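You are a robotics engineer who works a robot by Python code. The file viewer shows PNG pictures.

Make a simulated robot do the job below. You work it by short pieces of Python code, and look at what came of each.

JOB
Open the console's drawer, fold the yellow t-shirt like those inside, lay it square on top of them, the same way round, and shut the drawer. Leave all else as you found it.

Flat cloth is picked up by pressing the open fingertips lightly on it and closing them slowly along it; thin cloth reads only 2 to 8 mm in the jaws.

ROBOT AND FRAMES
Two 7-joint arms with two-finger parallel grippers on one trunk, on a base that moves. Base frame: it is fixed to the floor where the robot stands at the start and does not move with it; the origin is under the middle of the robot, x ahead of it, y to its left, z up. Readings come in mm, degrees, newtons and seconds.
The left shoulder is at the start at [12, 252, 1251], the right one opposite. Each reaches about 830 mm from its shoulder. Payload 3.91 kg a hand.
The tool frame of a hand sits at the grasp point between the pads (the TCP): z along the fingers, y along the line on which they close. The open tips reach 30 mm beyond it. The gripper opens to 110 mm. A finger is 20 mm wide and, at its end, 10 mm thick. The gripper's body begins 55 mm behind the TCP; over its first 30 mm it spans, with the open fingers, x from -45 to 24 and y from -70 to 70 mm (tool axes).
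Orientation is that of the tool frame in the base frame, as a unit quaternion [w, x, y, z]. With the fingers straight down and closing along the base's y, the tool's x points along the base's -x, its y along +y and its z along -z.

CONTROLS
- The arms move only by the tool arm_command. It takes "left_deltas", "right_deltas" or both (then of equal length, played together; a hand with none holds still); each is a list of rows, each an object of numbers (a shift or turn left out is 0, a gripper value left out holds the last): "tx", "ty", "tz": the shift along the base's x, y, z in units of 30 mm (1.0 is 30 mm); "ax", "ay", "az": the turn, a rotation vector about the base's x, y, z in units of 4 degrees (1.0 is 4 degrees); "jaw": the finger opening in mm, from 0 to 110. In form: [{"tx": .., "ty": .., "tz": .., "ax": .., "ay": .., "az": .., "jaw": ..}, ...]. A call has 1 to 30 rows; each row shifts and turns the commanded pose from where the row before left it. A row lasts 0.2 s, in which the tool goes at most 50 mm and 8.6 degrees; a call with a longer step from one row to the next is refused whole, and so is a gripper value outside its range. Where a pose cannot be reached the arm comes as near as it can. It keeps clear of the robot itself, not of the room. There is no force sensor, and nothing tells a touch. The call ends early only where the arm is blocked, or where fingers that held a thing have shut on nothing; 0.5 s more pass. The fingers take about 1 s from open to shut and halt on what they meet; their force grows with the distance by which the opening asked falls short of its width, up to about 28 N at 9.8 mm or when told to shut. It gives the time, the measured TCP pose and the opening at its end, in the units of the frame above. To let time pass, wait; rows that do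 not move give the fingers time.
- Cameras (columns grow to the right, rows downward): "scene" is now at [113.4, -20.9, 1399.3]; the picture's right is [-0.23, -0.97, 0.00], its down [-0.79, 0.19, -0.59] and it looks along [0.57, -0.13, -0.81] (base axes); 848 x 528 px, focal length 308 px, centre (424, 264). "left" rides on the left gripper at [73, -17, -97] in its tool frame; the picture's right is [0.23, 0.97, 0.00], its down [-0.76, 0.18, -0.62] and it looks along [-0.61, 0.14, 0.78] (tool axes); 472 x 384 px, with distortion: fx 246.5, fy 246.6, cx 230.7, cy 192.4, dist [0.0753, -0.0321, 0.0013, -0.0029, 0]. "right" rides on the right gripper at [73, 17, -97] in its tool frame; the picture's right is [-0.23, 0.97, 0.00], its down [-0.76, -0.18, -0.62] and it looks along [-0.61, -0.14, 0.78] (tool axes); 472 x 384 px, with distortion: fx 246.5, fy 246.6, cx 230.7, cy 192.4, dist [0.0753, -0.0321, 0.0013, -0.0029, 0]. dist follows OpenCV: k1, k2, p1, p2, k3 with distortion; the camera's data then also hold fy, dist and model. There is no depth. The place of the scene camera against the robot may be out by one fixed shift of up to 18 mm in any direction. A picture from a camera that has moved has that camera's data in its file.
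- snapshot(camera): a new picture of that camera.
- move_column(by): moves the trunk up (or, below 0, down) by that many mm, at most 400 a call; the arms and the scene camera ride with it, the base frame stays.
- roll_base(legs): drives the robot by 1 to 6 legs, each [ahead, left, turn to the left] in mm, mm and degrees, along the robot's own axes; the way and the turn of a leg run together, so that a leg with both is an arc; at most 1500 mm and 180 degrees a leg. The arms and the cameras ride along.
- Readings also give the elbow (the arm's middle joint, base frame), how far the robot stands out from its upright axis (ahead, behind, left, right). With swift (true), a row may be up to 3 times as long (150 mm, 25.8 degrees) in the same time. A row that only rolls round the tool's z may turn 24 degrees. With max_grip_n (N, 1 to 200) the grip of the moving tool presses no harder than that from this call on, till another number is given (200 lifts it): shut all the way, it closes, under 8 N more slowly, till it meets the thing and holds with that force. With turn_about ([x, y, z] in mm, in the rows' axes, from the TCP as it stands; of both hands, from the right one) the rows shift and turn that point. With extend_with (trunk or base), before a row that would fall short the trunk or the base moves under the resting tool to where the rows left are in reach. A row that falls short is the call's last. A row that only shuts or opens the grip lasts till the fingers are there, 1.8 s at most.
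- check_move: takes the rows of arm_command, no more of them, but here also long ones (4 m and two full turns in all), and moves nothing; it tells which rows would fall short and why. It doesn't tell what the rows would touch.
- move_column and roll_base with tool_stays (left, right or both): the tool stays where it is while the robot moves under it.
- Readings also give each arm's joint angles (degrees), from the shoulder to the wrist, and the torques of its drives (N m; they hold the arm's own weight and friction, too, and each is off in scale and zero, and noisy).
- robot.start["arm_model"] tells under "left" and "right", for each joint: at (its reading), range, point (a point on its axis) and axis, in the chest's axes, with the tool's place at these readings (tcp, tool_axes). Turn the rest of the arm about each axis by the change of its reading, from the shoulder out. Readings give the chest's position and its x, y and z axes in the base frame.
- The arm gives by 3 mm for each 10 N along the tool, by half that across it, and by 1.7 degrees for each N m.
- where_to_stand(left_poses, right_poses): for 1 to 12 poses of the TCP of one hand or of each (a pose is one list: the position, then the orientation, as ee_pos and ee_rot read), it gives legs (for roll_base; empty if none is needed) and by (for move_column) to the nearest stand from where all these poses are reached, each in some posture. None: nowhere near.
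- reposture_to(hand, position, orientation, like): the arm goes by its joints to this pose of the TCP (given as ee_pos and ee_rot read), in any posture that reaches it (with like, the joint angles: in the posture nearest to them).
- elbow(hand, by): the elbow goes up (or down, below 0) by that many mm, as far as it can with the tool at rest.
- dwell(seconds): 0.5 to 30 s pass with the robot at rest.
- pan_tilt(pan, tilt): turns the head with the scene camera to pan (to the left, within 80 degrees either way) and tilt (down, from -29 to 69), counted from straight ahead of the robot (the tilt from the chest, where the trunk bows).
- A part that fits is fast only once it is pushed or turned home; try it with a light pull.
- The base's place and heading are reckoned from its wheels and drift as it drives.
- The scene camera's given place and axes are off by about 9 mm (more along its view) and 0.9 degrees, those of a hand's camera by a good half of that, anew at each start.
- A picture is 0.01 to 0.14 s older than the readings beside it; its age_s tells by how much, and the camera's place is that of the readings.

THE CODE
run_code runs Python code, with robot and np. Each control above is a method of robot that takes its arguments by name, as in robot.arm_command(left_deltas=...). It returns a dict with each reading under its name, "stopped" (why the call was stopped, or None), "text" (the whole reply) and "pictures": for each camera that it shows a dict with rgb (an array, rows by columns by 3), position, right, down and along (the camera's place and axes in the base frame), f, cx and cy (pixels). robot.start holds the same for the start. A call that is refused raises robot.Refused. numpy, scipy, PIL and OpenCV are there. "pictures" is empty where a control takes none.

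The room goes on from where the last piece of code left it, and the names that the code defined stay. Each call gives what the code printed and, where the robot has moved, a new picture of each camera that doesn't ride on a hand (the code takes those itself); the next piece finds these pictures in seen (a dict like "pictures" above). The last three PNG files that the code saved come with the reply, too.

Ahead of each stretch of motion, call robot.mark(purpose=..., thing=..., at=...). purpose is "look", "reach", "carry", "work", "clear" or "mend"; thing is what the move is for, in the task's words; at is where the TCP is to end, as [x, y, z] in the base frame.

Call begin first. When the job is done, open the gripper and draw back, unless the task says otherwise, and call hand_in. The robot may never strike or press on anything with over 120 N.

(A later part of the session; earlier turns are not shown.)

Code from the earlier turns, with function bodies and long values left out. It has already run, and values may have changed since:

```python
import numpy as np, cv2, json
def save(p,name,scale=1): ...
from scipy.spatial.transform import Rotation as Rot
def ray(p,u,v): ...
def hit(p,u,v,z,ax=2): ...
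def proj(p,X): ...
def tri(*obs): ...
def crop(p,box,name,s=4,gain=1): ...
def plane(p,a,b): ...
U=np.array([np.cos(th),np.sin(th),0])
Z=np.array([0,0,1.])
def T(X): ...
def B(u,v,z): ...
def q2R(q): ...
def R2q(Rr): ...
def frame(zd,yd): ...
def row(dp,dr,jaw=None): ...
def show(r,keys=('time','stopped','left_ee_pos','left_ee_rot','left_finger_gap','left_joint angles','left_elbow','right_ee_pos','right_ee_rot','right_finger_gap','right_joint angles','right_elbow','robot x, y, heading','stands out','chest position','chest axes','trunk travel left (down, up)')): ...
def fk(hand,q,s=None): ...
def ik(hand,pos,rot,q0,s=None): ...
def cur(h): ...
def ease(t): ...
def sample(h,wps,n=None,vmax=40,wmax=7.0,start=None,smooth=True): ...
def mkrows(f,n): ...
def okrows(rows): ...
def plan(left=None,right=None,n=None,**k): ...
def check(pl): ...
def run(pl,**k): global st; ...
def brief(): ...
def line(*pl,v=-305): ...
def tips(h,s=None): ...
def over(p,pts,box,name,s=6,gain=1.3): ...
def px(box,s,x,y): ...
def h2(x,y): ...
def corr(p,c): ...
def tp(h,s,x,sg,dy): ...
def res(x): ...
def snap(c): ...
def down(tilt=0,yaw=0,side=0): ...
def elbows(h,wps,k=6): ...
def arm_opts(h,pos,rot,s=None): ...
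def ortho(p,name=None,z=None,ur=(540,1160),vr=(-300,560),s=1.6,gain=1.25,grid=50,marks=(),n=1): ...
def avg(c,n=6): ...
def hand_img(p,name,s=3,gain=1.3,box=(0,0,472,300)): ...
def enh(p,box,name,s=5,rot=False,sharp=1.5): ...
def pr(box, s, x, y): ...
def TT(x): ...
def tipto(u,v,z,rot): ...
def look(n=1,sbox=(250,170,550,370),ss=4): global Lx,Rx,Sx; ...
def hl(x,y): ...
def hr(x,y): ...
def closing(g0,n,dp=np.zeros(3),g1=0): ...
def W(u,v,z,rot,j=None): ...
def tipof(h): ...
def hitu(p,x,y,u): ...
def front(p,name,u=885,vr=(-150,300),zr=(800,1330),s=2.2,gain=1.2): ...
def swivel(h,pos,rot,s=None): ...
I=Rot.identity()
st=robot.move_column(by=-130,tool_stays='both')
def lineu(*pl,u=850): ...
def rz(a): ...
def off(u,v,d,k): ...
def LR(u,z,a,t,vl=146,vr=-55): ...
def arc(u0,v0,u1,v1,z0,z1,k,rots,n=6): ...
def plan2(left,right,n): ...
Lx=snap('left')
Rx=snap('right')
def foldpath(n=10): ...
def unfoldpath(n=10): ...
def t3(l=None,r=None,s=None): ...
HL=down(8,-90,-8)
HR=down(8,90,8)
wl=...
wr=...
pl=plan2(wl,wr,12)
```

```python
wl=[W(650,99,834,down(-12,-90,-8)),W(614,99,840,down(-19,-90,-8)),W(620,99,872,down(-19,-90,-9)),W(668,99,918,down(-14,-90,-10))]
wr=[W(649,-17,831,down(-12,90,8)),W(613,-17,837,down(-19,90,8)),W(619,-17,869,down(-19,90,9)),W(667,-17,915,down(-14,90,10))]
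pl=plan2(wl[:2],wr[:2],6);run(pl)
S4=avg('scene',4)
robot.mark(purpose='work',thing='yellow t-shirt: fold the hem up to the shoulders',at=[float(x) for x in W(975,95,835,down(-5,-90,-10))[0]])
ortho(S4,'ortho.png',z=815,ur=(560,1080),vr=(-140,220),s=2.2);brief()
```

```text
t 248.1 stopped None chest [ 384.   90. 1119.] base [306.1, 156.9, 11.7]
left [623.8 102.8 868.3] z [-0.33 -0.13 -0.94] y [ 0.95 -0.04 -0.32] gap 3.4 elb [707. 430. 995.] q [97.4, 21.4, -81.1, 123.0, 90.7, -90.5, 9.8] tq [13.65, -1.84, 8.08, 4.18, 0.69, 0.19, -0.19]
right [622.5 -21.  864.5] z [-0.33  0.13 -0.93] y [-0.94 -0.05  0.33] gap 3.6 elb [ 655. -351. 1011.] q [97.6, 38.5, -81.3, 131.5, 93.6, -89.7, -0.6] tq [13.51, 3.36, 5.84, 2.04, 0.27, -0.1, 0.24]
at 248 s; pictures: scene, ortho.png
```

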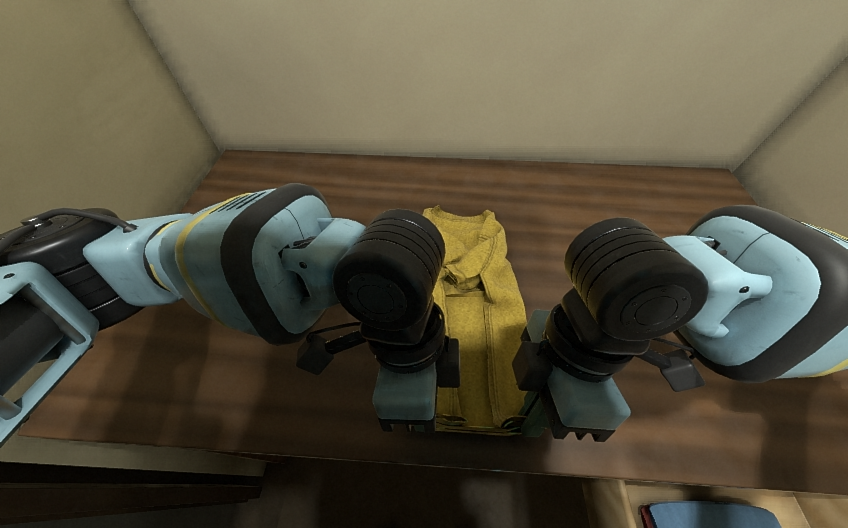

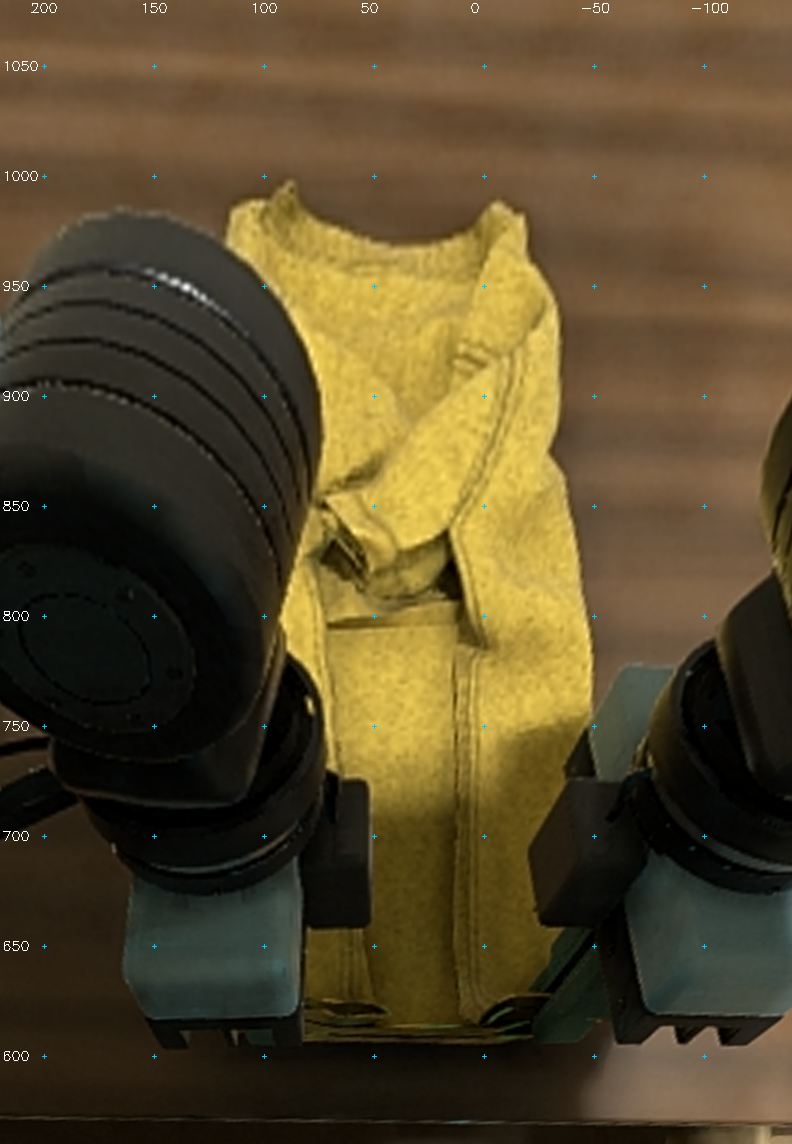

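```python
wl=arc(614,99,962,100,840,842,0.72,[down(-19,-90,-8),down(-8,-90,-10)],n=8)
wr=arc(613,-17,958,-16,837,839,0.72,[down(-19,90,8),down(-8,90,10)],n=8)
pl=plan2(wl,wr,22);print(check(pl))
run(pl);brief()
look(3,(350,170,590,350),5)
```

```text
(22, 'every row is in reach')
t 253.3 stopped None chest [ 384.   90. 1118.] base [306.1, 156.9, 11.7]
left [966.2 105.1 870.9] z [-0.14 -0.17 -0.97] y [ 0.99 -0.03 -0.14] gap 3.4 elb [ 735.  307. 1062.] q [110.1, 0.0, -77.8, 38.6, 87.8, -90.6, -52.3] tq [22.91, -1.9, 5.67, 3.76, 0.29, 0.01, -0.09]
right [962.  -21.8 868.5] z [-0.13  0.17 -0.98] y [-0.99 -0.03  0.13] gap 3.6 elb [ 723. -213. 1055.] q [108.8, 12.8, -78.1, 51.6, 88.6, -91.5, -53.9] tq [22.91, 1.2, 5.49, 1.31, -0.05, -0.11, 0.23]
at 253 s; pictures: scene, hands.png, scene.png
```

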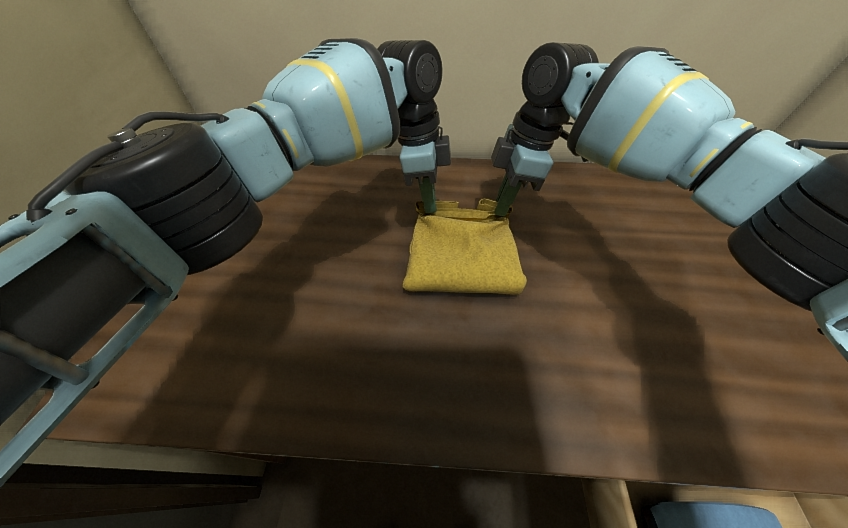

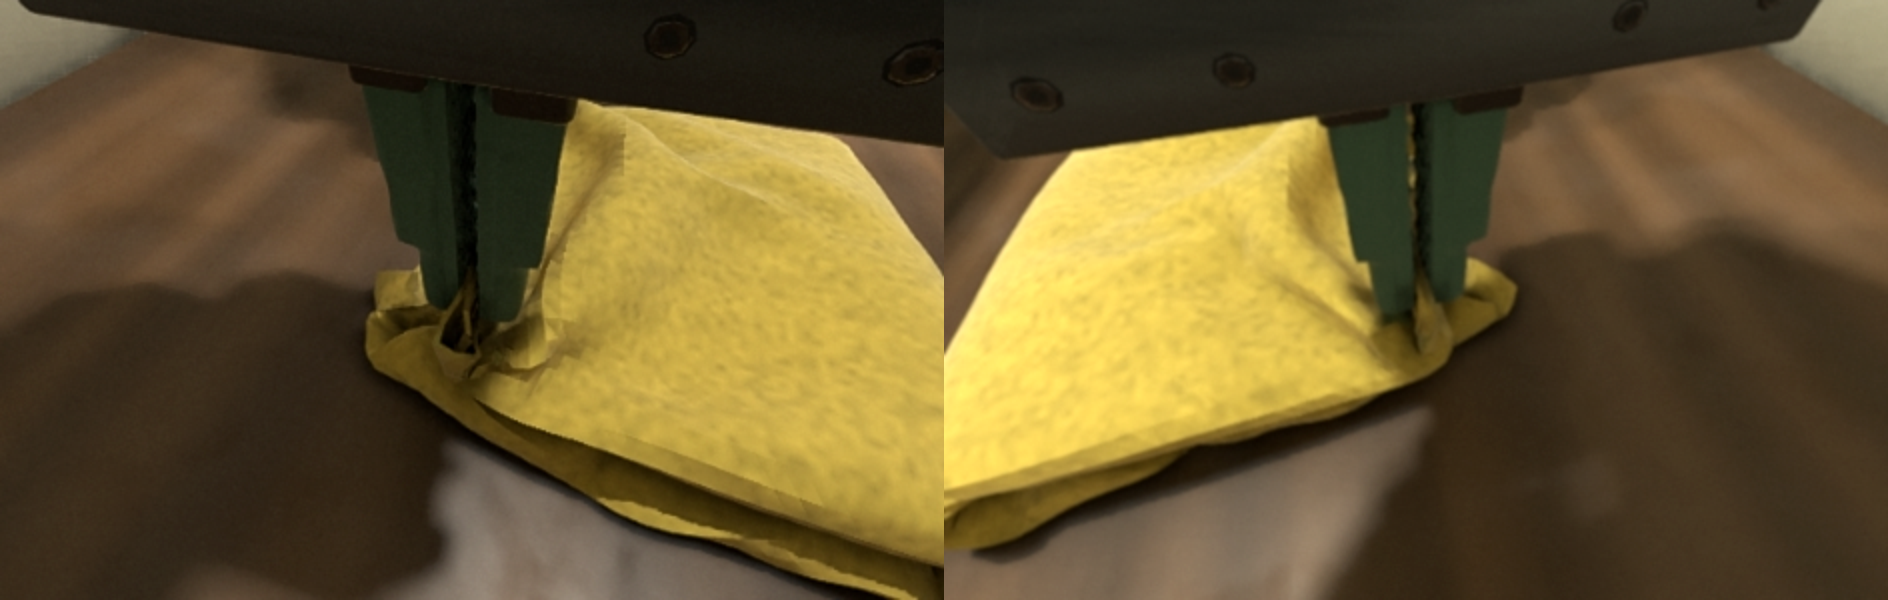

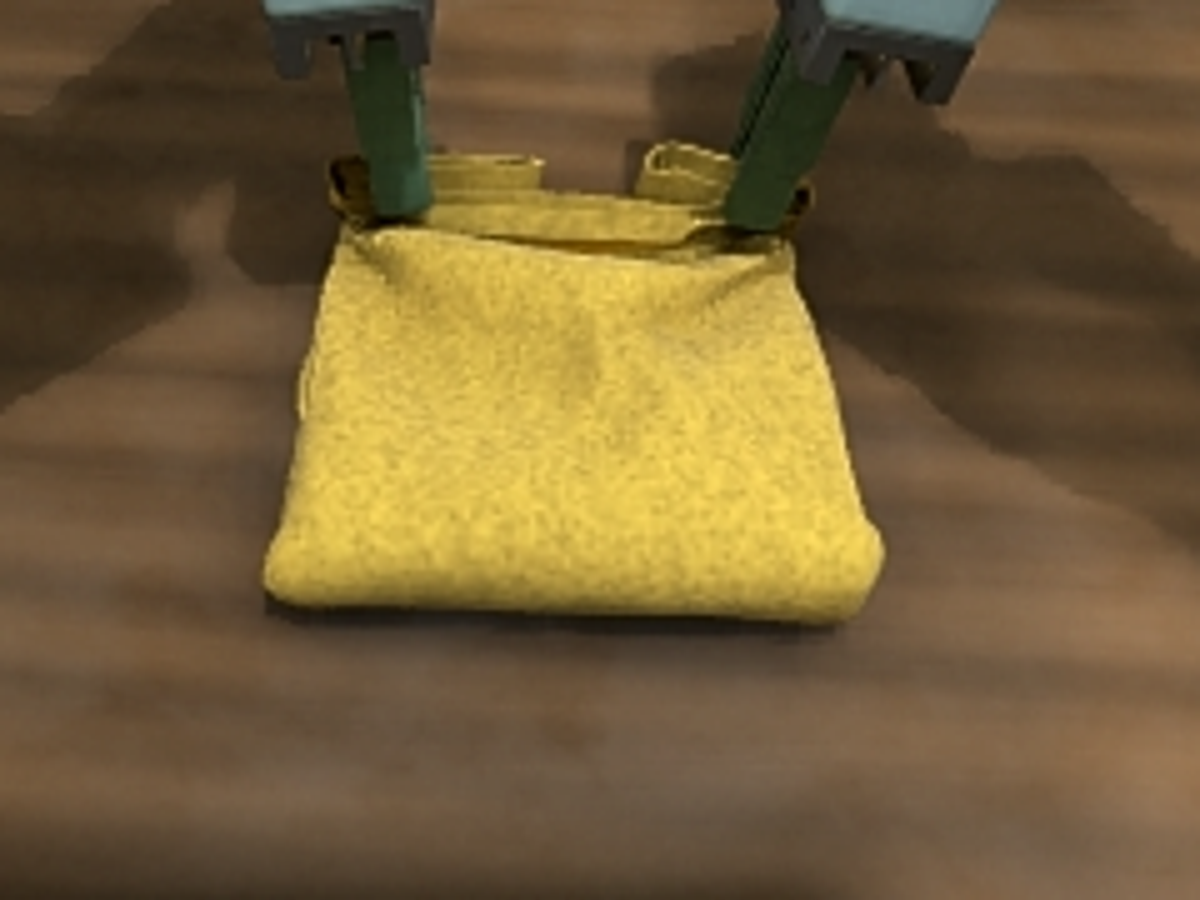

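```python
ortho(Sx,'ortho.png',z=820,ur=(740,1060),vr=(-120,200),s=3)
bs=(350,170,590,350)
for nm,l,r,s in (('foldL',None,None,(268,580)),):
    pass
print('fold ends',T(hit(Sx,*px(bs,5,265,575),820)),T(hit(Sx,*px(bs,5,883,555),820)),'fold low edge',T(hit(Sx,*px(bs,5,570,612),808)))
print('L shoulder',[T(hit(Lx,*hl(366,345),z)).round() for z in (808,815,822)],'L collar',T(hit(Lx,*hl(378,275),820)).round())
print('R shoulder',[T(hit(Rx,*hr(1517,292),z)).round() for z in (808,815,822)],'R side',T(hit(Rx,*hr(1455,345),808)).round())
enh(Lx,(150,60,350,210),'l.png',5,True,1.0);enh(Rx,(130,60,330,210),'r.png',5,True,1.0)
```

```text
fold ends [809. 140. 820.] [825. -56. 820.] fold low edge [807.  42. 808.]
L shoulder [array([990., 108., 808.]), array([989., 112., 815.]), array([988., 116., 822.])] L collar [994.  89. 820.]
R shoulder [array([992.,  -9., 808.]), array([990., -14., 815.]), array([989., -19., 822.])] R side [965. -23. 808.]
at 253 s; pictures: ortho.png, l.png, r.png
```

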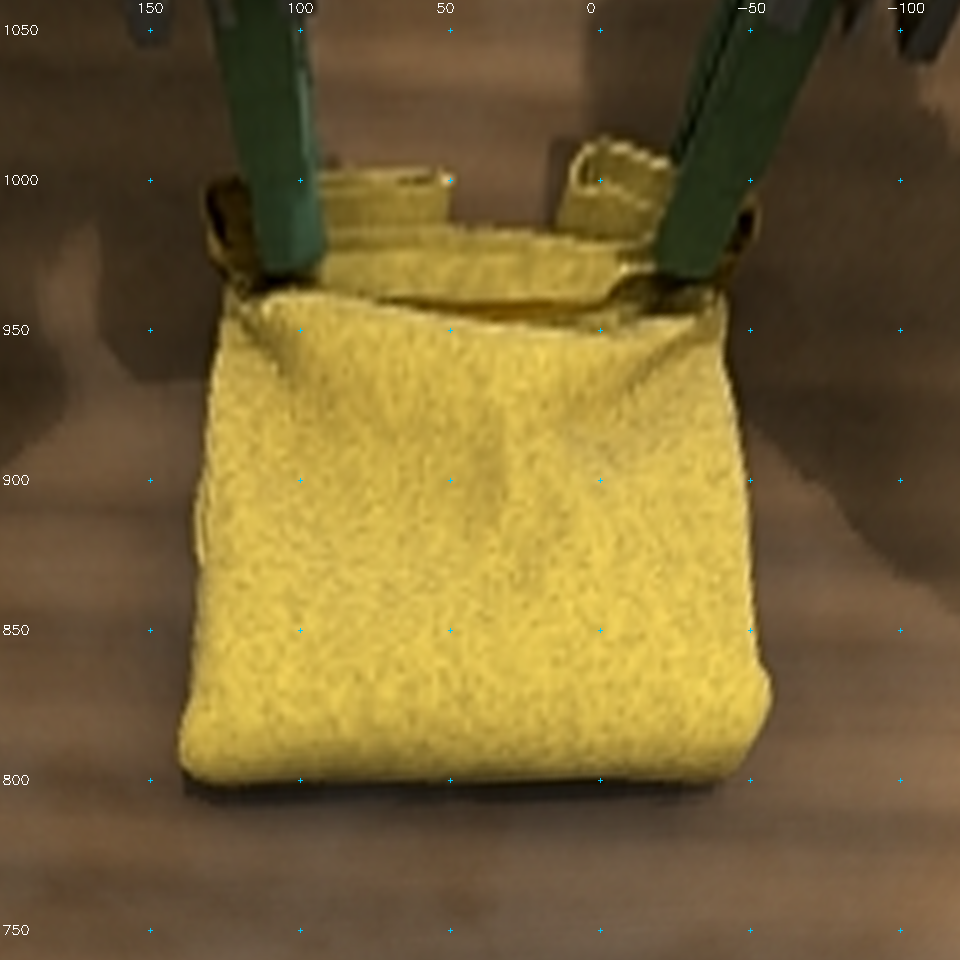

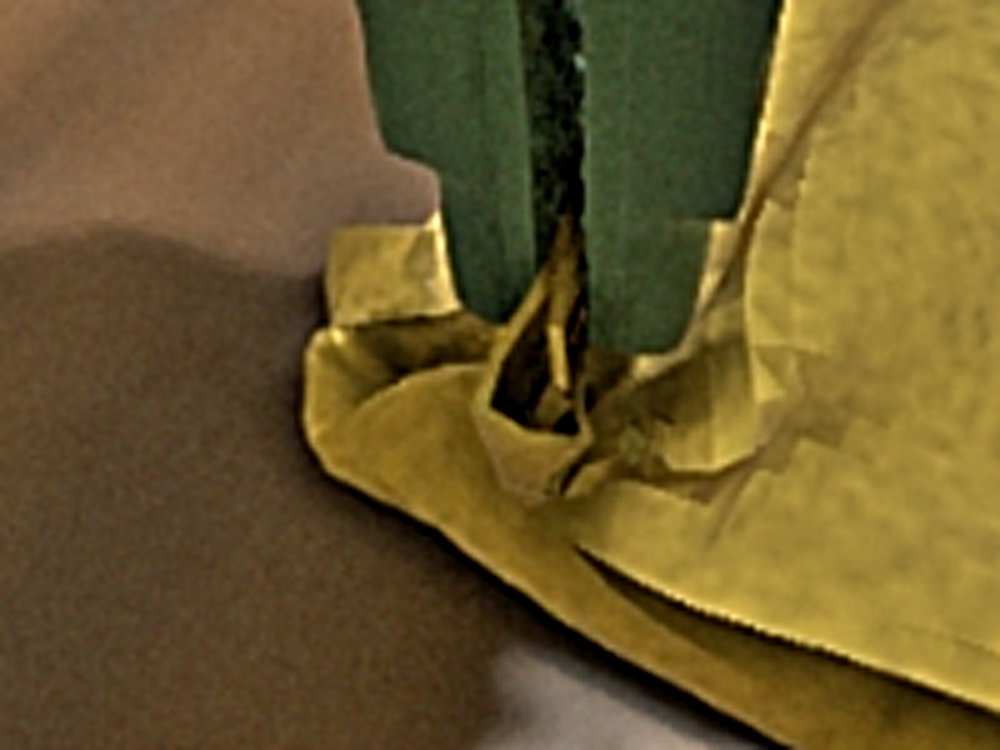

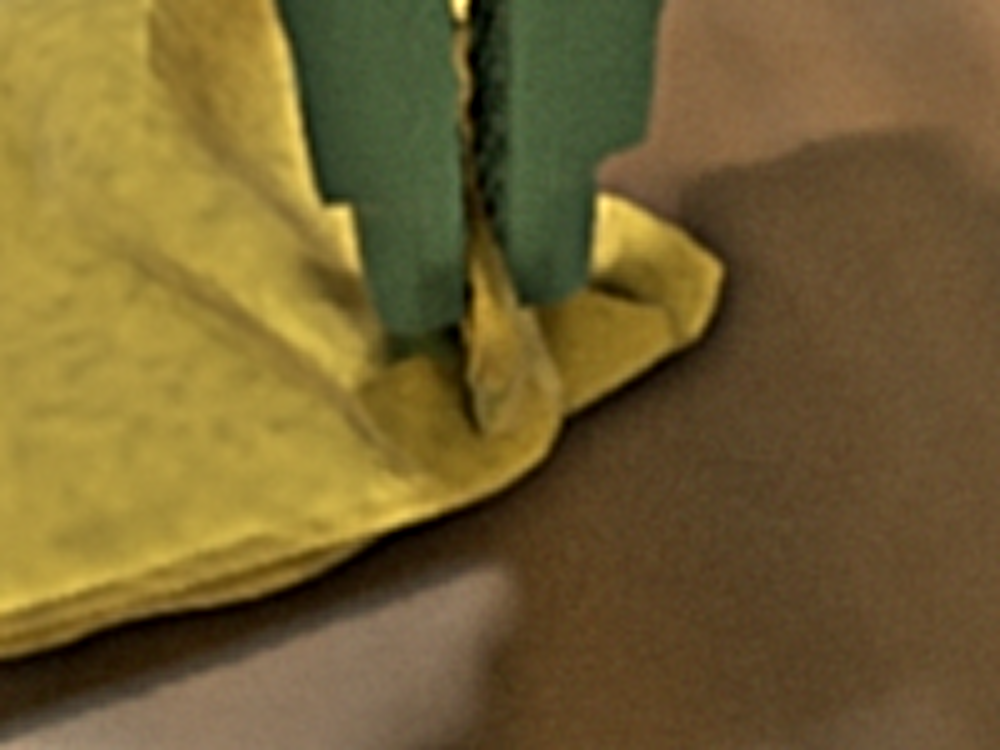

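```python
GL=down(-12,-90,-8);GR=down(-12,90,9)
for h,w in (('left',W(970,98,808,GL)),('right',W(970,-6,806,GR))):
    q,e=ik(h,w[0],w[1],np.array(st[h+'_joint angles']));print(h,q.round(),round(e,1))
print(check(plan(left=[W(971,98,808,GL)],right=[W(971,-6,806,GR)],n=3)))
run(plan(left=[W(957,100,835,down(-10,-90,-9))],right=[W(955,-16,832,down(-10,90,10))],n=2))
robot.mark(purpose='reach',thing='folded yellow t-shirt, shoulders and hem together',at=[float(x) for x in W(970,98,810,GL)[0]])
rl=[row(3*U,I,12),row(5*U+2*Z,I,22),row(5*U+8*Z,I,34)]
run(dict(left_deltas=rl,right_deltas=rl))
run(plan(left=[W(970,98,858,GL,56)],right=[W(969,-6,856,GR,56)],n=3));brief()
look(3,(350,170,590,350),5)
```

```text
left [110. -13. -78.  11.  87. -90. -67.] 6.6
right [108.   0. -79.  27.  89. -92. -66.] 0.0
(3, 'left hand would fall short: row 3 (row 3: the arm is stretched; short by 10.0 mm and 1.0 degrees; the last pose is in reach with the trunk moved by -50.0 mm; with extend_with the robot looks for a place from which the rows are in reach)')
t 256.9 stopped None chest [ 384.   90. 1119.] base [306.1, 156.9, 11.7]
left [973.9 103.5 882.4] z [-0.19 -0.14 -0.97] y [ 0.98 -0.03 -0.19] gap 56.4 elb [ 719.  226. 1089.] q [114.1, -14.3, -76.4, 8.3, 86.6, -94.5, -67.4] tq [23.15, -2.02, 1.96, 3.66, 0.31, -0.14, -0.16]
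right [974.8 -11.6 884.8] z [-0.21  0.15 -0.97] y [-0.98 -0.03  0.2 ] gap 56.4 elb [ 729. -160. 1073.] q [111.8, 3.6, -77.6, 33.5, 89.7, -96.6, -62.2] tq [23.27, 1.11, 3.87, 1.44, 0.0, -0.22, 0.16]
at 257 s; pictures: scene, hands.png, scene.png
```

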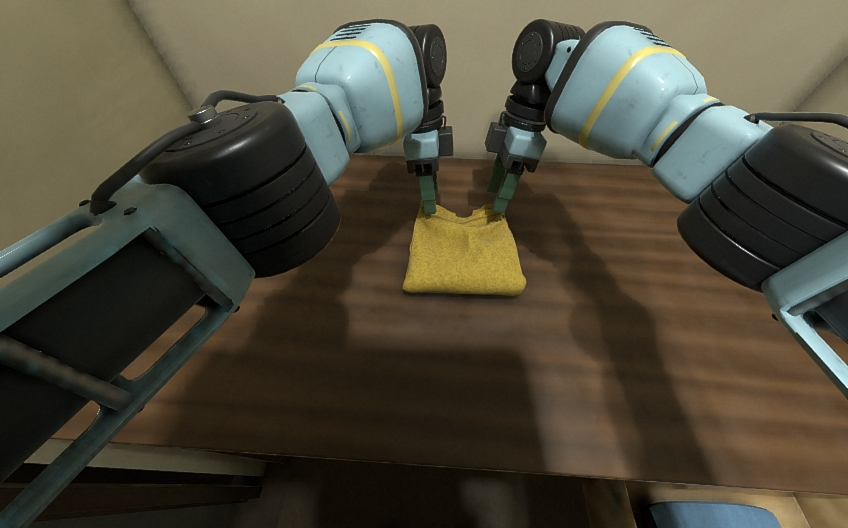

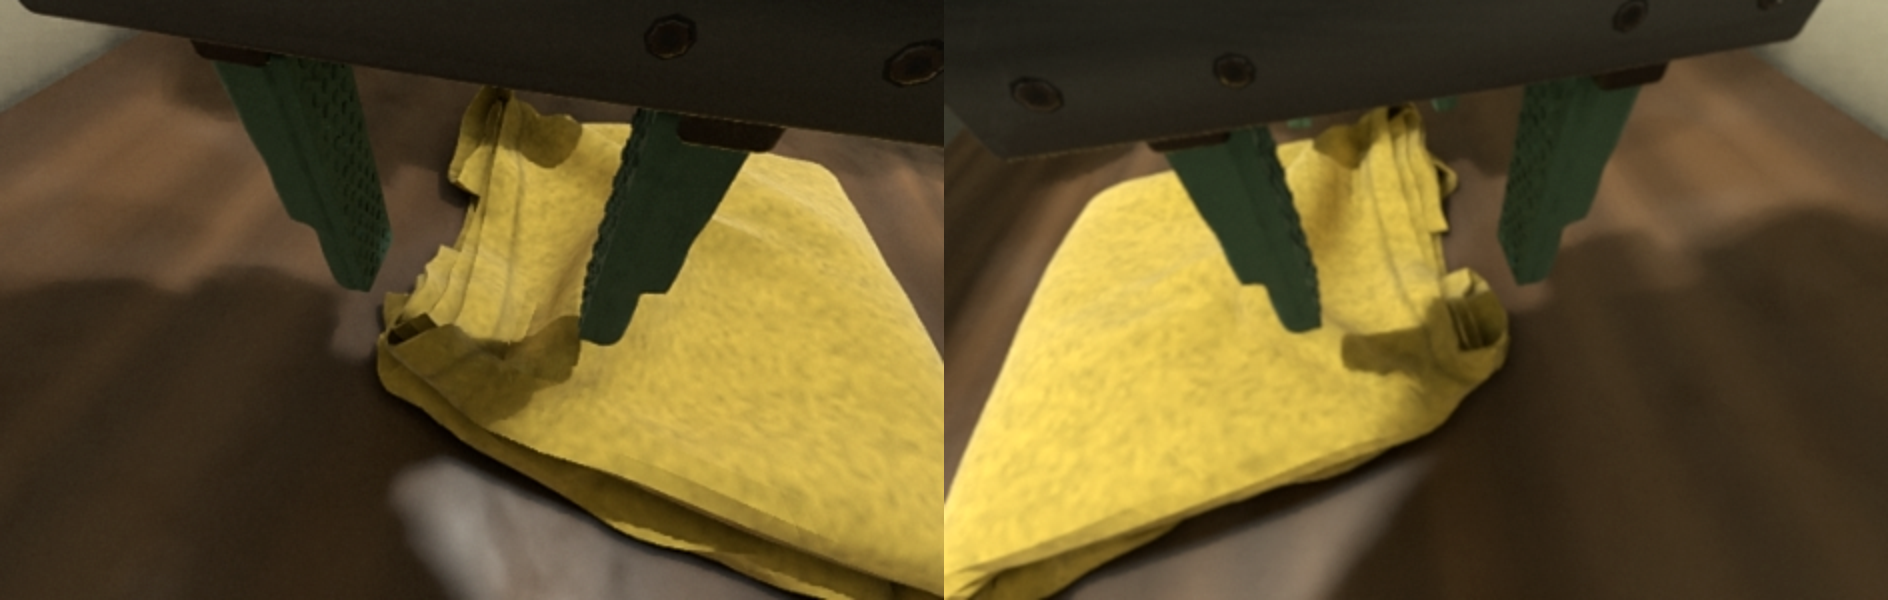

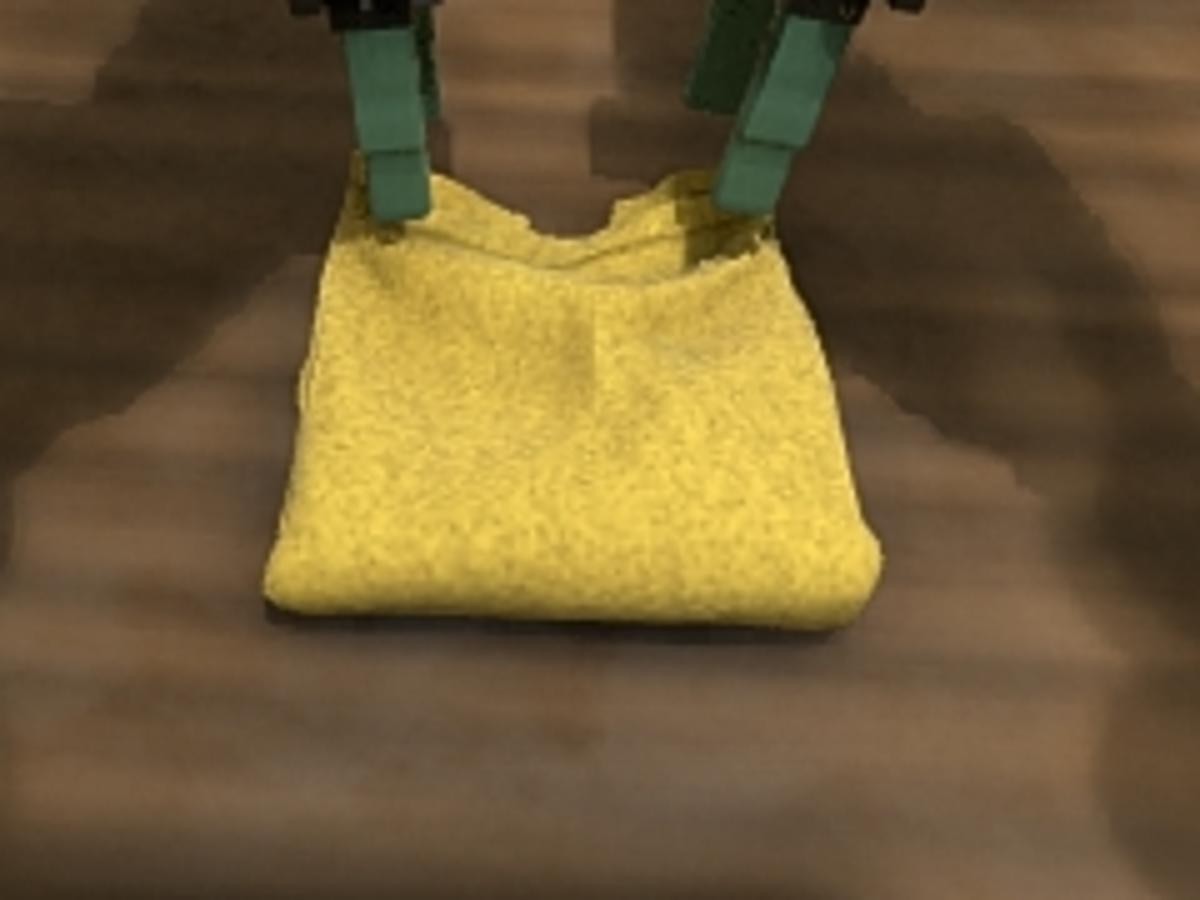

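```python
print('L far edge',[T(hit(Lx,*hl(*q),z)).round().tolist() for q,z in (((378,370),808),((378,370),815),((385,295),815),((385,295),822),((440,247),820))])
print('R far edge',[T(hit(Rx,*hr(*q),z)).round().tolist() for q,z in (((1507,335),808),((1507,335),818),((1470,270),815),((1470,270),822),((1440,420),815))])
for nm,a,b in (('L flap inner hem',(440,247),(1445,230)),('R flap inner hem',(478,193),(1448,272)),('L hem corner',(390,345),(1395,110)),('R hem corner',(500,95),(1462,350))):
    X,e=tri((Lx,*hl(*a)),(Rx,*hr(*b)));print(nm,T(X),e)
print([k for k in st if k not in('text','pictures')]);print(st['text'][:2500])
print({k:v for k,v in robot.start.items() if 'chest' in k or 'stand' in k})
```

```text
L far edge [[990.0, 110.0, 808.0], [989.0, 113.0, 815.0], [996.0, 86.0, 815.0], [995.0, 91.0, 822.0], [983.0, 62.0, 820.0]]
R far edge [[992.0, -6.0, 808.0], [992.0, -12.0, 818.0], [987.0, 22.0, 815.0], [987.0, 17.0, 822.0], [962.0, -32.0, 815.0]]
L flap inner hem [983.  53. 810.] [0.7, 0.7]
R flap inner hem [977.  23. 817.] [1.3, 1.3]
L hem corner [981. 117. 838.] [4.5, 4.5]
R hem corner [978. -25. 839.] [1.9, 1.9]
['stopped', 'time', 'left_ee_pos', 'left_ee_rot', 'left_finger_gap', 'left_joint angles', 'left_joint torques', 'left_elbow', 'right_ee_pos', 'right_ee_rot', 'right_finger_gap', 'right_joint angles', 'right_joint torques', 'right_elbow', "left joints allow a turn about the tool's z of", "right joints allow a turn about the tool's z of", 'trunk travel left (down, up)', 'robot x, y, heading', 'stands out', 'chest position', 'chest axes', 'head pan, tilt']
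time: 256.9
left_ee_pos: [927.9, 313.5, 882.4]
left_ee_rot: [-0.005, 0.627, 0.77, -0.121]
left_finger_gap: 56.4
left_joint angles: [114.1, -14.3, -76.4, 8.3, 86.6, -94.5, -67.4]
left_joint torques: [23.15, -2.02, 1.96, 3.66, 0.31, -0.14, -0.16]
left_elbow: [652.0, 377.0, 1088.9]
right_ee_pos: [953.9, 201.3, 884.8]
right_ee_rot: [0.031, 0.779, -0.613, -0.126]
right_finger_gap: 56.4
right_joint angles: [111.8, 3.6, -77.6, 33.5, 89.7, -96.6, -62.2]
right_joint torques: [23.27, 1.11, 3.87, 1.44, 0.0, -0.22, 0.16]
right_elbow: [745.9, 2.9, 1073.0]
left joints allow a turn about the tool's z of: [110.0, -240.0]
right joints allow a turn about the tool's z of: [230.0, -110.0]
trunk travel left (down, up): [-374.0, 141.0]
robot x, y, heading: [306.1, 156.9, 11.7]
stands out: [740.0, 300.0, 320.0, 320.0]
chest position: [354.8, 171.2, 1119.1]
chest axes: [[0.8562, 0.1761, -0.4857], [-0.2013, 0.9795, 0.0002], [0.4758, 0.0976, 0.8741]]
head pan, tilt: [3.9, 54.9]
{'stands out': [520.0, 280.0, 420.0, 520.0], 'chest position': [-7.5, 0.0, 1254.2], 'chest axes': [[0.9857, 0.0, -0.1686], [0.0, 1.0, 0.0], [0.1686, 0.0, 0.9857]]}
at 257 s; pictures: none, as the robot has not moved
```

```python
def stand(u0,v0,hd,col):
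    t=-col/130;a=np.radians(9.7+19.3*t);ah=-7.5+58*t;z=1254.2-135*t
    Rz=Rot.from_rotvec(Z*np.radians(12.6+hd));Rc=Rz*Rot.from_rotvec([0,a,0])
    return {'chest position':B(u0,v0,z)+Rz.apply([ah,0,0]),'chest axes':Rc.as_matrix().T}
def keyposes(tA=20,tB=15,tC=12,sl=8,sr=8):
    return {'left':[W(540,-259,880,down(tA,-90,-sl)),W(460,-259,820,down(tB,-90,-sl)),W(360,-259,703,down(tC,-90,-sl))],
            'right':[W(540,-363,880,down(tA,90,sr)),W(460,-363,820,down(tB,90,sr)),W(360,-363,703,down(tC,90,sr))]}
q0={'left':np.array([80,10,-70,70,70,-70,-20.]),'right':np.array([75,20,-60,80,70,-70,-30.])}
for (u0,v0,hd,col) in [(30,-60,0,0),(30,-100,0,0),(40,-140,0,0),(30,-100,-15,0),(30,-60,-20,0),(30,-100,0,-80),(30,-60,-15,-80),(30,-20,-25,-80),(30,-100,-15,-80),(30,-60,-15,-130),(30,-120,-10,-130)]:
    s=stand(u0,v0,hd,col);K=keyposes(sl=16,sr=4);o=[]
    for h in ('left','right'):
        q=q0[h]
        for w in K[h]:
            q,e=ik(h,w[0],w[1],q,s);o.append('%s e%.0f j2 %.0f j4 %.0f j6 %.0f elbv %.0f'%(h[0],e,q[1],q[3],q[5],T(fk(h,q,s)[2][3])[1]))
    print((u0,v0,hd,col),' | '.join(o))
```

```text
(30, -60, 0, 0) l e0 j2 -16 j4 51 j6 -62 elbv 70 | l e0 j2 -13 j4 62 j6 -63 elbv 89 | l e0 j2 -14 j4 59 j6 -56 elbv 83 | r e0 j2 54 j4 100 j6 -67 elbv -565 | r e0 j2 59 j4 108 j6 -64 elbv -582 | r e0 j2 58 j4 106 j6 -52 elbv -580
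(30, -100, 0, 0) l e0 j2 -8 j4 63 j6 -65 elbv 77 | l e0 j2 -5 j4 72 j6 -65 elbv 93 | l e0 j2 -6 j4 69 j6 -58 elbv 88 | r e0 j2 50 j4 101 j6 -70 elbv -587 | r e0 j2 54 j4 109 j6 -67 elbv -604 | r e0 j2 54 j4 107 j6 -57 elbv -602
(40, -140, 0, 0) l e0 j2 0 j4 74 j6 -67 elbv 84 | l e0 j2 3 j4 82 j6 -68 elbv 97 | l e0 j2 2 j4 79 j6 -60 elbv 92 | r e0 j2 46 j4 103 j6 -73 elbv -610 | r e0 j2 50 j4 111 j6 -71 elbv -626 | r e0 j2 49 j4 108 j6 -61 elbv -624
(30, -100, -15, 0) l e0 j2 11 j4 82 j6 -71 elbv 100 | l e0 j2 11 j4 87 j6 -71 elbv 105 | l e0 j2 7 j4 82 j6 -63 elbv 95 | r e0 j2 28 j4 84 j6 -70 elbv -545 | r e0 j2 35 j4 94 j6 -69 elbv -568 | r e0 j2 38 j4 95 j6 -59 elbv -572
(30, -60, -20, 0) l e0 j2 11 j4 79 j6 -72 elbv 102 | l e0 j2 10 j4 84 j6 -71 elbv 106 | l e0 j2 5 j4 77 j6 -63 elbv 93 | r e0 j2 25 j4 76 j6 -68 elbv -503 | r e0 j2 32 j4 87 j6 -67 elbv -528 | r e0 j2 37 j4 90 j6 -57 elbv -533
(30, -100, 0, -80) l e0 j2 -5 j4 79 j6 -79 elbv 95 | l e0 j2 -3 j4 89 j6 -80 elbv 106 | l e0 j2 -3 j4 90 j6 -74 elbv 107 | r e0 j2 54 j4 115 j6 -83 elbv -608 | r e0 j2 60 j4 124 j6 -79 elbv -628 | r e0 j2 63 j4 126 j6 -67 elbv -635
(30, -60, -15, -80) l e0 j2 7 j4 88 j6 -84 elbv 104 | l e0 j2 7 j4 95 j6 -84 elbv 107 | l e0 j2 4 j4 94 j6 -77 elbv 102 | r e0 j2 37 j4 98 j6 -81 elbv -553 | r e0 j2 44 j4 109 j6 -80 elbv -576 | r e0 j2 51 j4 115 j6 -69 elbv -587
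(30, -20, -25, -80) l e0 j2 13 j4 91 j6 -87 elbv 104 | l e0 j2 12 j4 97 j6 -86 elbv 103 | l e0 j2 7 j4 93 j6 -79 elbv 95 | r e0 j2 25 j4 84 j6 -79 elbv -498 | r e0 j2 34 j4 97 j6 -79 elbv -524 | r e0 j2 43 j4 104 j6 -68 elbv -536
(30, -100, -15, -80) l e0 j2 14 j4 96 j6 -85 elbv 103 | l e0 j2 14 j4 103 j6 -85 elbv 106 | l e0 j2 11 j4 101 j6 -79 elbv 102 | r e0 j2 32 j4 99 j6 -83 elbv -575 | r e0 j2 39 j4 110 j6 -82 elbv -599 | r e0 j2 46 j4 116 j6 -72 elbv -610
(30, -60, -15, -130) l e0 j2 7 j4 95 j6 -92 elbv 97 | l e0 j2 7 j4 103 j6 -93 elbv 98 | l e0 j2 4 j4 103 j6 -87 elbv 95 | r e0 j2 38 j4 105 j6 -90 elbv -565 | r e0 j2 46 j4 117 j6 -88 elbv -590 | r e0 j2 54 j4 125 j6 -77 elbv -605
(30, -120, -10, -130) l e0 j2 11 j4 101 j6 -92 elbv 96 | l e0 j2 11 j4 109 j6 -93 elbv 98 | l e0 j2 10 j4 111 j6 -87 elbv 99 | r e0 j2 38 j4 111 j6 -93 elbv -605 | r e0 j2 44 j4 123 j6 -92 elbv -628 | r e0 j2 51 j4 130 j6 -81 elbv -645
at 257 s; pictures: none, as the robot has not moved
```

```python
for (u0,v0,hd,col) in [(30,60,-20,0),(30,60,-30,0),(30,30,-25,0),(60,40,-25,0),(30,0,-25,0),(30,60,-25,-60),(0,40,-25,-60),(30,80,-25,-130),(0,60,-25,-130),(30,40,-32,0),(60,60,-32,0)]:
    s=stand(u0,v0,hd,col);K=keyposes(sl=16,sr=2);o=[]
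    for h in ('left','right'):
        q=q0[h]
        for w in K[h]:
            q,e=ik(h,w[0],w[1],q,s);o.append('%s e%.0f %.0f/%.0f/%.0f elb %.0f'%(h[0],e,q[1],q[3],q[5],T(fk(h,q,s)[2][3])[1]))
    print((u0,v0,hd,col),' | '.join(o))
```

```text
(30, 60, -20, 0) l e0 -15/39/-62 elb 83 | l e0 -14/48/-62 elb 94 | l e0 -22/36/-51 elb 75 | r e0 31/67/-65 elb -412 | r e0 39/79/-64 elb -438 | r e0 44/81/-52 elb -441
(30, 60, -30, 0) l e0 2/59/-69 elb 101 | l e0 0/64/-68 elb 102 | l e0 -9/53/-58 elb 84 | r e0 13/48/-64 elb -357 | r e0 23/65/-65 elb -394 | r e0 31/70/-55 elb -402
(30, 30, -25, 0) l e0 0/61/-69 elb 100 | l e0 -0/67/-68 elb 103 | l e0 -8/57/-59 elb 87 | r e0 21/62/-65 elb -414 | r e0 30/75/-65 elb -443 | r e0 36/79/-55 elb -449
(60, 40, -25, 0) l e0 -1/65/-71 elb 103 | l e0 -3/68/-70 elb 104 | l e0 -10/57/-60 elb 86 | r e0 28/71/-66 elb -429 | r e0 36/83/-65 elb -452 | r e0 41/85/-54 elb -453
(30, 0, -25, 0) l e0 6/70/-71 elb 103 | l e0 5/75/-70 elb 104 | l e0 -2/67/-61 elb 89 | r e0 20/65/-66 elb -438 | r e0 29/78/-66 elb -467 | r e0 35/82/-56 elb -473
(30, 60, -25, -60) l e0 -1/67/-77 elb 106 | l e0 -2/73/-77 elb 107 | l e0 -8/68/-69 elb 97 | r e0 28/74/-74 elb -427 | r e0 38/87/-74 elb -453 | r e0 46/94/-62 elb -462
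(0, 40, -25, -60) l e0 2/67/-76 elb 103 | l e0 2/74/-76 elb 108 | l e0 -3/71/-69 elb 100 | r e0 22/66/-73 elb -422 | r e0 32/81/-74 elb -454 | r e0 40/89/-64 elb -468
(30, 80, -25, -130) l e0 -3/73/-88 elb 103 | l e0 -4/80/-88 elb 102 | l e0 -9/79/-81 elb 95 | r e0 33/84/-84 elb -441 | r e0 43/98/-84 elb -466 | r e0 54/108/-71 elb -477
(0, 60, -25, -130) l e0 1/73/-86 elb 102 | l e0 0/82/-87 elb 104 | l e0 -4/82/-81 elb 99 | r e0 27/77/-83 elb -440 | r e0 37/92/-84 elb -470 | r e0 48/104/-73 elb -486
(30, 40, -32, 0) l e0 9/69/-72 elb 104 | l e0 7/73/-71 elb 104 | l e0 -2/62/-61 elb 86 | r e0 9/47/-64 elb -363 | r e0 20/64/-65 elb -402 | r e0 27/70/-56 elb -411
(60, 60, -32, 0) l e0 5/68/-73 elb 105 | l e0 2/71/-72 elb 102 | l e0 -7/58/-61 elb 84 | r e0 16/57/-65 elb -376 | r e0 26/71/-65 elb -405 | r e0 33/75/-55 elb -409
at 257 s; pictures: none, as the robot has not moved
```

```python
for tl,sd in ((-9,-11),(-8,-12),(-7,-12),(-6,-12),(-7,-15)):
    w=W(975,98,809,down(tl,-90,sd));q,e=ik('left',w[0],w[1],np.array([108,0,-78,35,87,-90,-55.]));print(tl,sd,q.round(),round(e,1),check(plan(left=[w],n=2))[1][:120])
w=W(972,-4,807,down(-10,90,9));q,e=ik('right',w[0],w[1],np.array(st['right_joint angles']));print(q.round(),e,check(plan(right=[w],n=2)))
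```

```text
-9 -11 [109. -11. -77.  14.  87. -88. -66.] 0.1 every row is in reach
-8 -12 [108.  -6. -77.  25.  87. -87. -61.] 0.0 every row is in reach
-7 -12 [108.  -3. -77.  29.  87. -86. -59.] 0.0 every row is in reach
-6 -12 [107.  -2. -78.  33.  86. -85. -57.] 0.0 every row is in reach
-7 -15 [107.  -1. -76.  32.  88. -85. -59.] 0.0 every row is in reach
[108.   3. -79.  32.  88. -91. -64.] 0.001241139626877907 (2, 'every row is in reach')
at 257 s; pictures: scene
```

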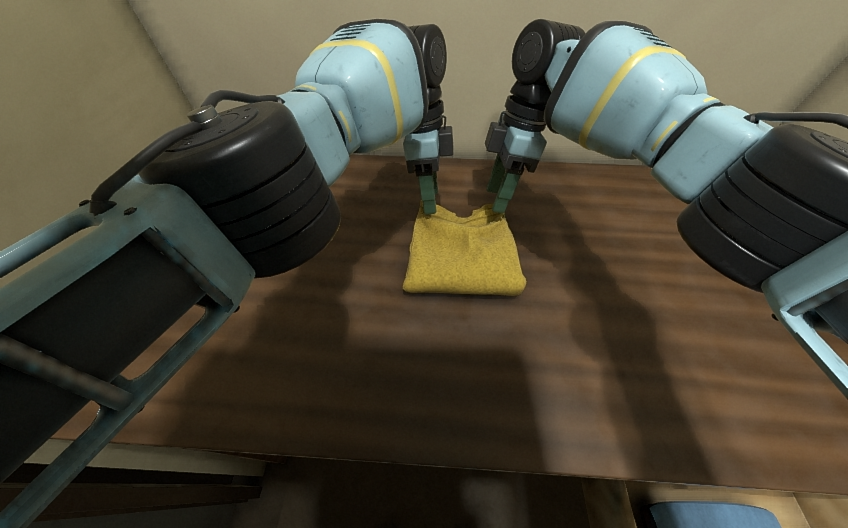

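```python
GL=down(-8,-90,-11);GR=down(-9,90,9)
run(plan(left=[W(976,98,840,GL,52),W(975,98,817,GL,51)],right=[W(973,-4,838,GR,52),W(972,-4,814,GR,51)],n=5));brief();print(tipof('left'),tipof('right'))
look(2,(350,170,590,350),5)
```

```text
t 258.1 stopped None chest [ 384.   90. 1119.] base [306.1, 156.9, 11.7]
left [979.6 104.3 846.2] z [-0.14 -0.19 -0.97] y [ 0.99 -0.02 -0.14] gap 51.6 elb [ 729.  272. 1059.] q [109.2, -5.8, -78.3, 24.6, 88.0, -87.7, -60.3] tq [22.51, -2.52, 4.58, 3.96, 0.34, 0.02, -0.19]
right [976.9  -8.2 843.3] z [-0.16  0.15 -0.98] y [-0.99 -0.03  0.16] gap 51.8 elb [ 726. -162. 1052.] q [108.3, 4.0, -78.8, 35.0, 87.4, -90.9, -61.6] tq [22.23, 1.52, 3.97, 1.65, -0.06, -0.08, 0.28]
[975.46694924  98.55455849 817.05527441] [972.10642299  -3.68418182 814.03936617]
at 258 s; pictures: scene, hands.png, scene.png
```

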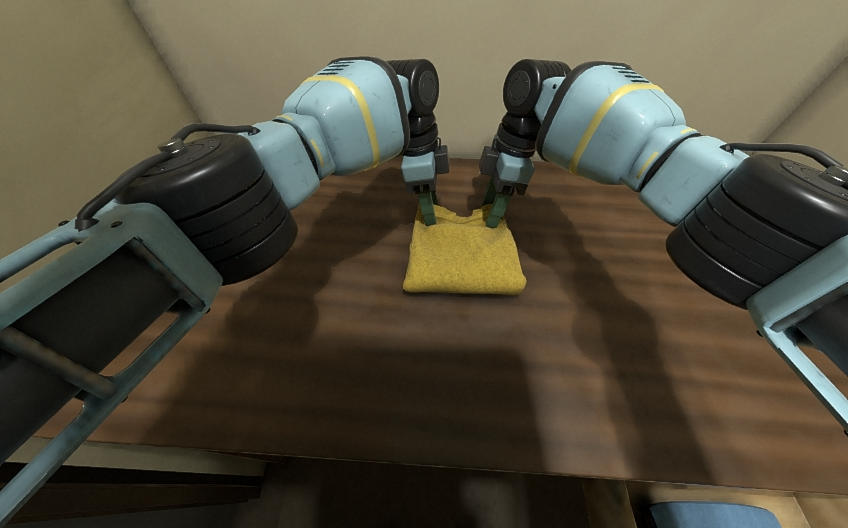

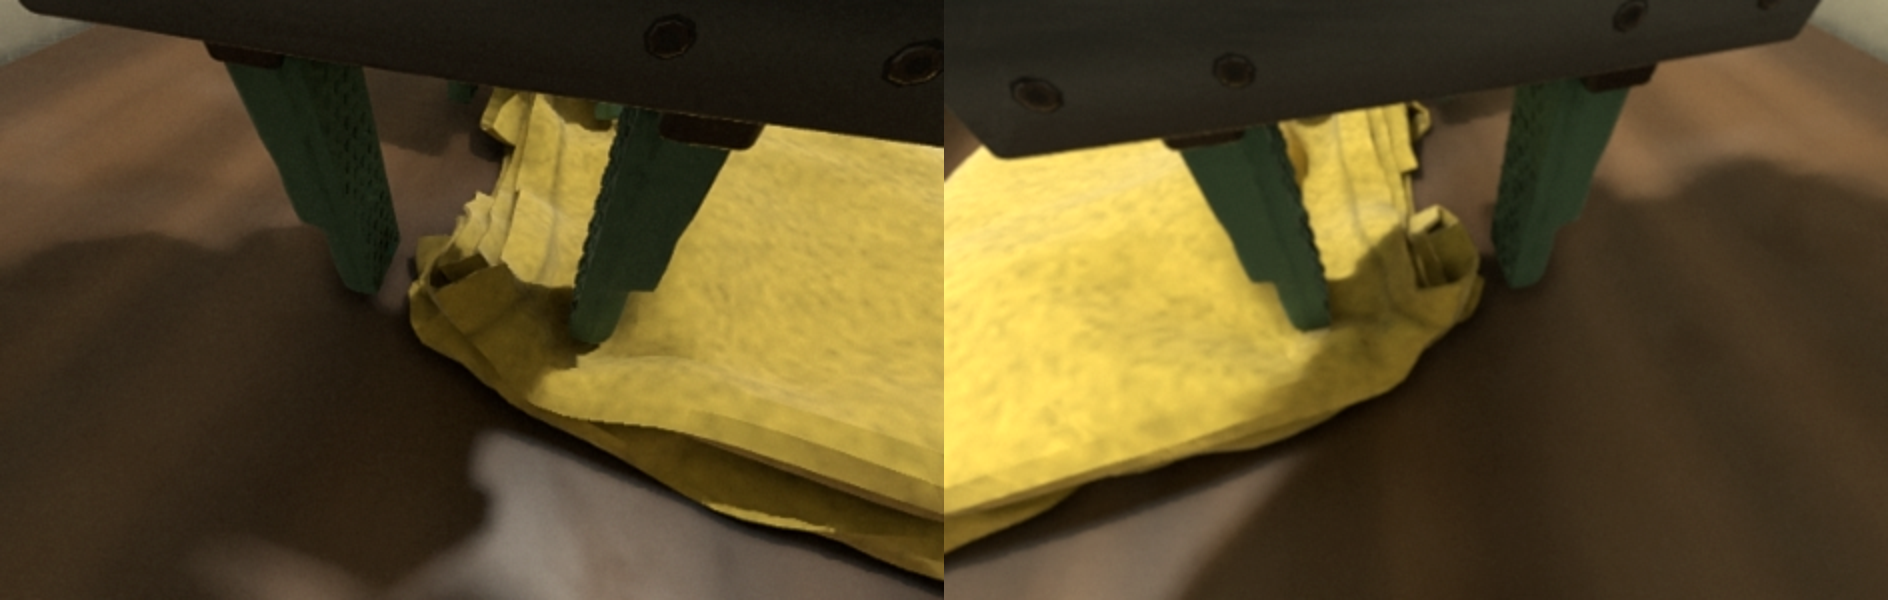

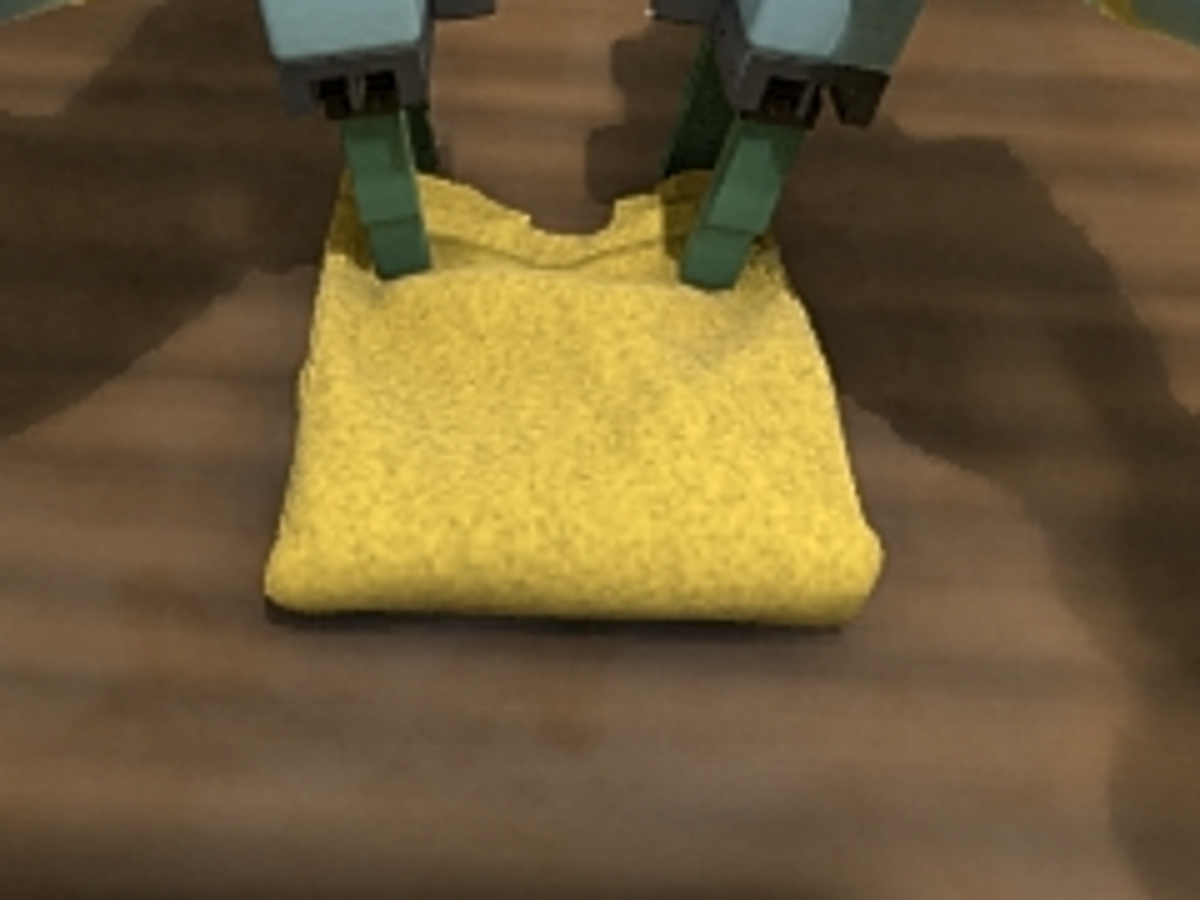

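```python
run(dict(left_deltas=[row(-5*Z,I),row(-4*Z,I)]+closing(51,8,-3.5*Z-10*U)+[dict(jaw=0)],right_deltas=[row(-5*Z,I),row(-4*Z,I)]+closing(51,8,-3.5*Z-10*U)+[dict(jaw=0)]))
brief();print(tipof('left'),tipof('right'))
robot.mark(purpose='carry',thing='folded yellow t-shirt',at=[float(x) for x in W(360,-259,703,down(12,-90,-12))[0]])
run(plan2([W(963,99,826,GL),W(956,100,856,down(-6,-90,-11))],[W(960,-5,823,GR),W(954,-6,853,down(-6,90,9))],5));brief()
look(2,(350,170,590,350),5)
```

```text
t 260.6 stopped None chest [ 383.   90. 1119.] base [306.2, 156.9, 11.7]
left [970.6 103.5 840.4] z [-0.14 -0.19 -0.97] y [ 0.99 -0.03 -0.13] gap 7.9 elb [ 730.  293. 1049.] q [107.6, -2.4, -78.0, 32.4, 87.3, -87.1, -56.5] tq [14.01, -1.37, 2.33, 3.33, -0.02, -0.63, -0.11]
right [967.2  -7.6 836.5] z [-0.16  0.15 -0.98] y [-0.99 -0.03  0.16] gap 6.2 elb [ 724. -176. 1044.] q [106.8, 6.5, -78.5, 40.8, 86.8, -90.4, -58.7] tq [16.23, 2.13, 2.2, 1.63, -0.22, -0.18, 0.19]
[966.52016778  97.61545385 811.263588  ] [962.50268315  -2.97841718 807.23604799]
t 262.5 stopped None chest [ 384.   90. 1120.] base [306.1, 156.9, 11.7]
left [957.4 105.7 878.7] z [-0.11 -0.18 -0.98] y [ 0.99 -0.02 -0.11] gap 7.4 elb [ 736.  330. 1060.] q [109.2, 4.1, -77.1, 48.1, 86.4, -89.8, -46.8] tq [22.23, -1.28, 6.69, 3.88, 0.4, -0.2, -0.11]
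right [956.5 -11.2 877.1] z [-0.11  0.16 -0.98] y [-0.99 -0.02  0.1 ] gap 6.0 elb [ 723. -217. 1061.] q [109.5, 13.4, -79.2, 55.7, 88.2, -90.6, -50.2] tq [21.55, 1.53, 6.04, 0.94, 0.0, -0.13, 0.2]
at 263 s; pictures: scene, hands.png, scene.png
```

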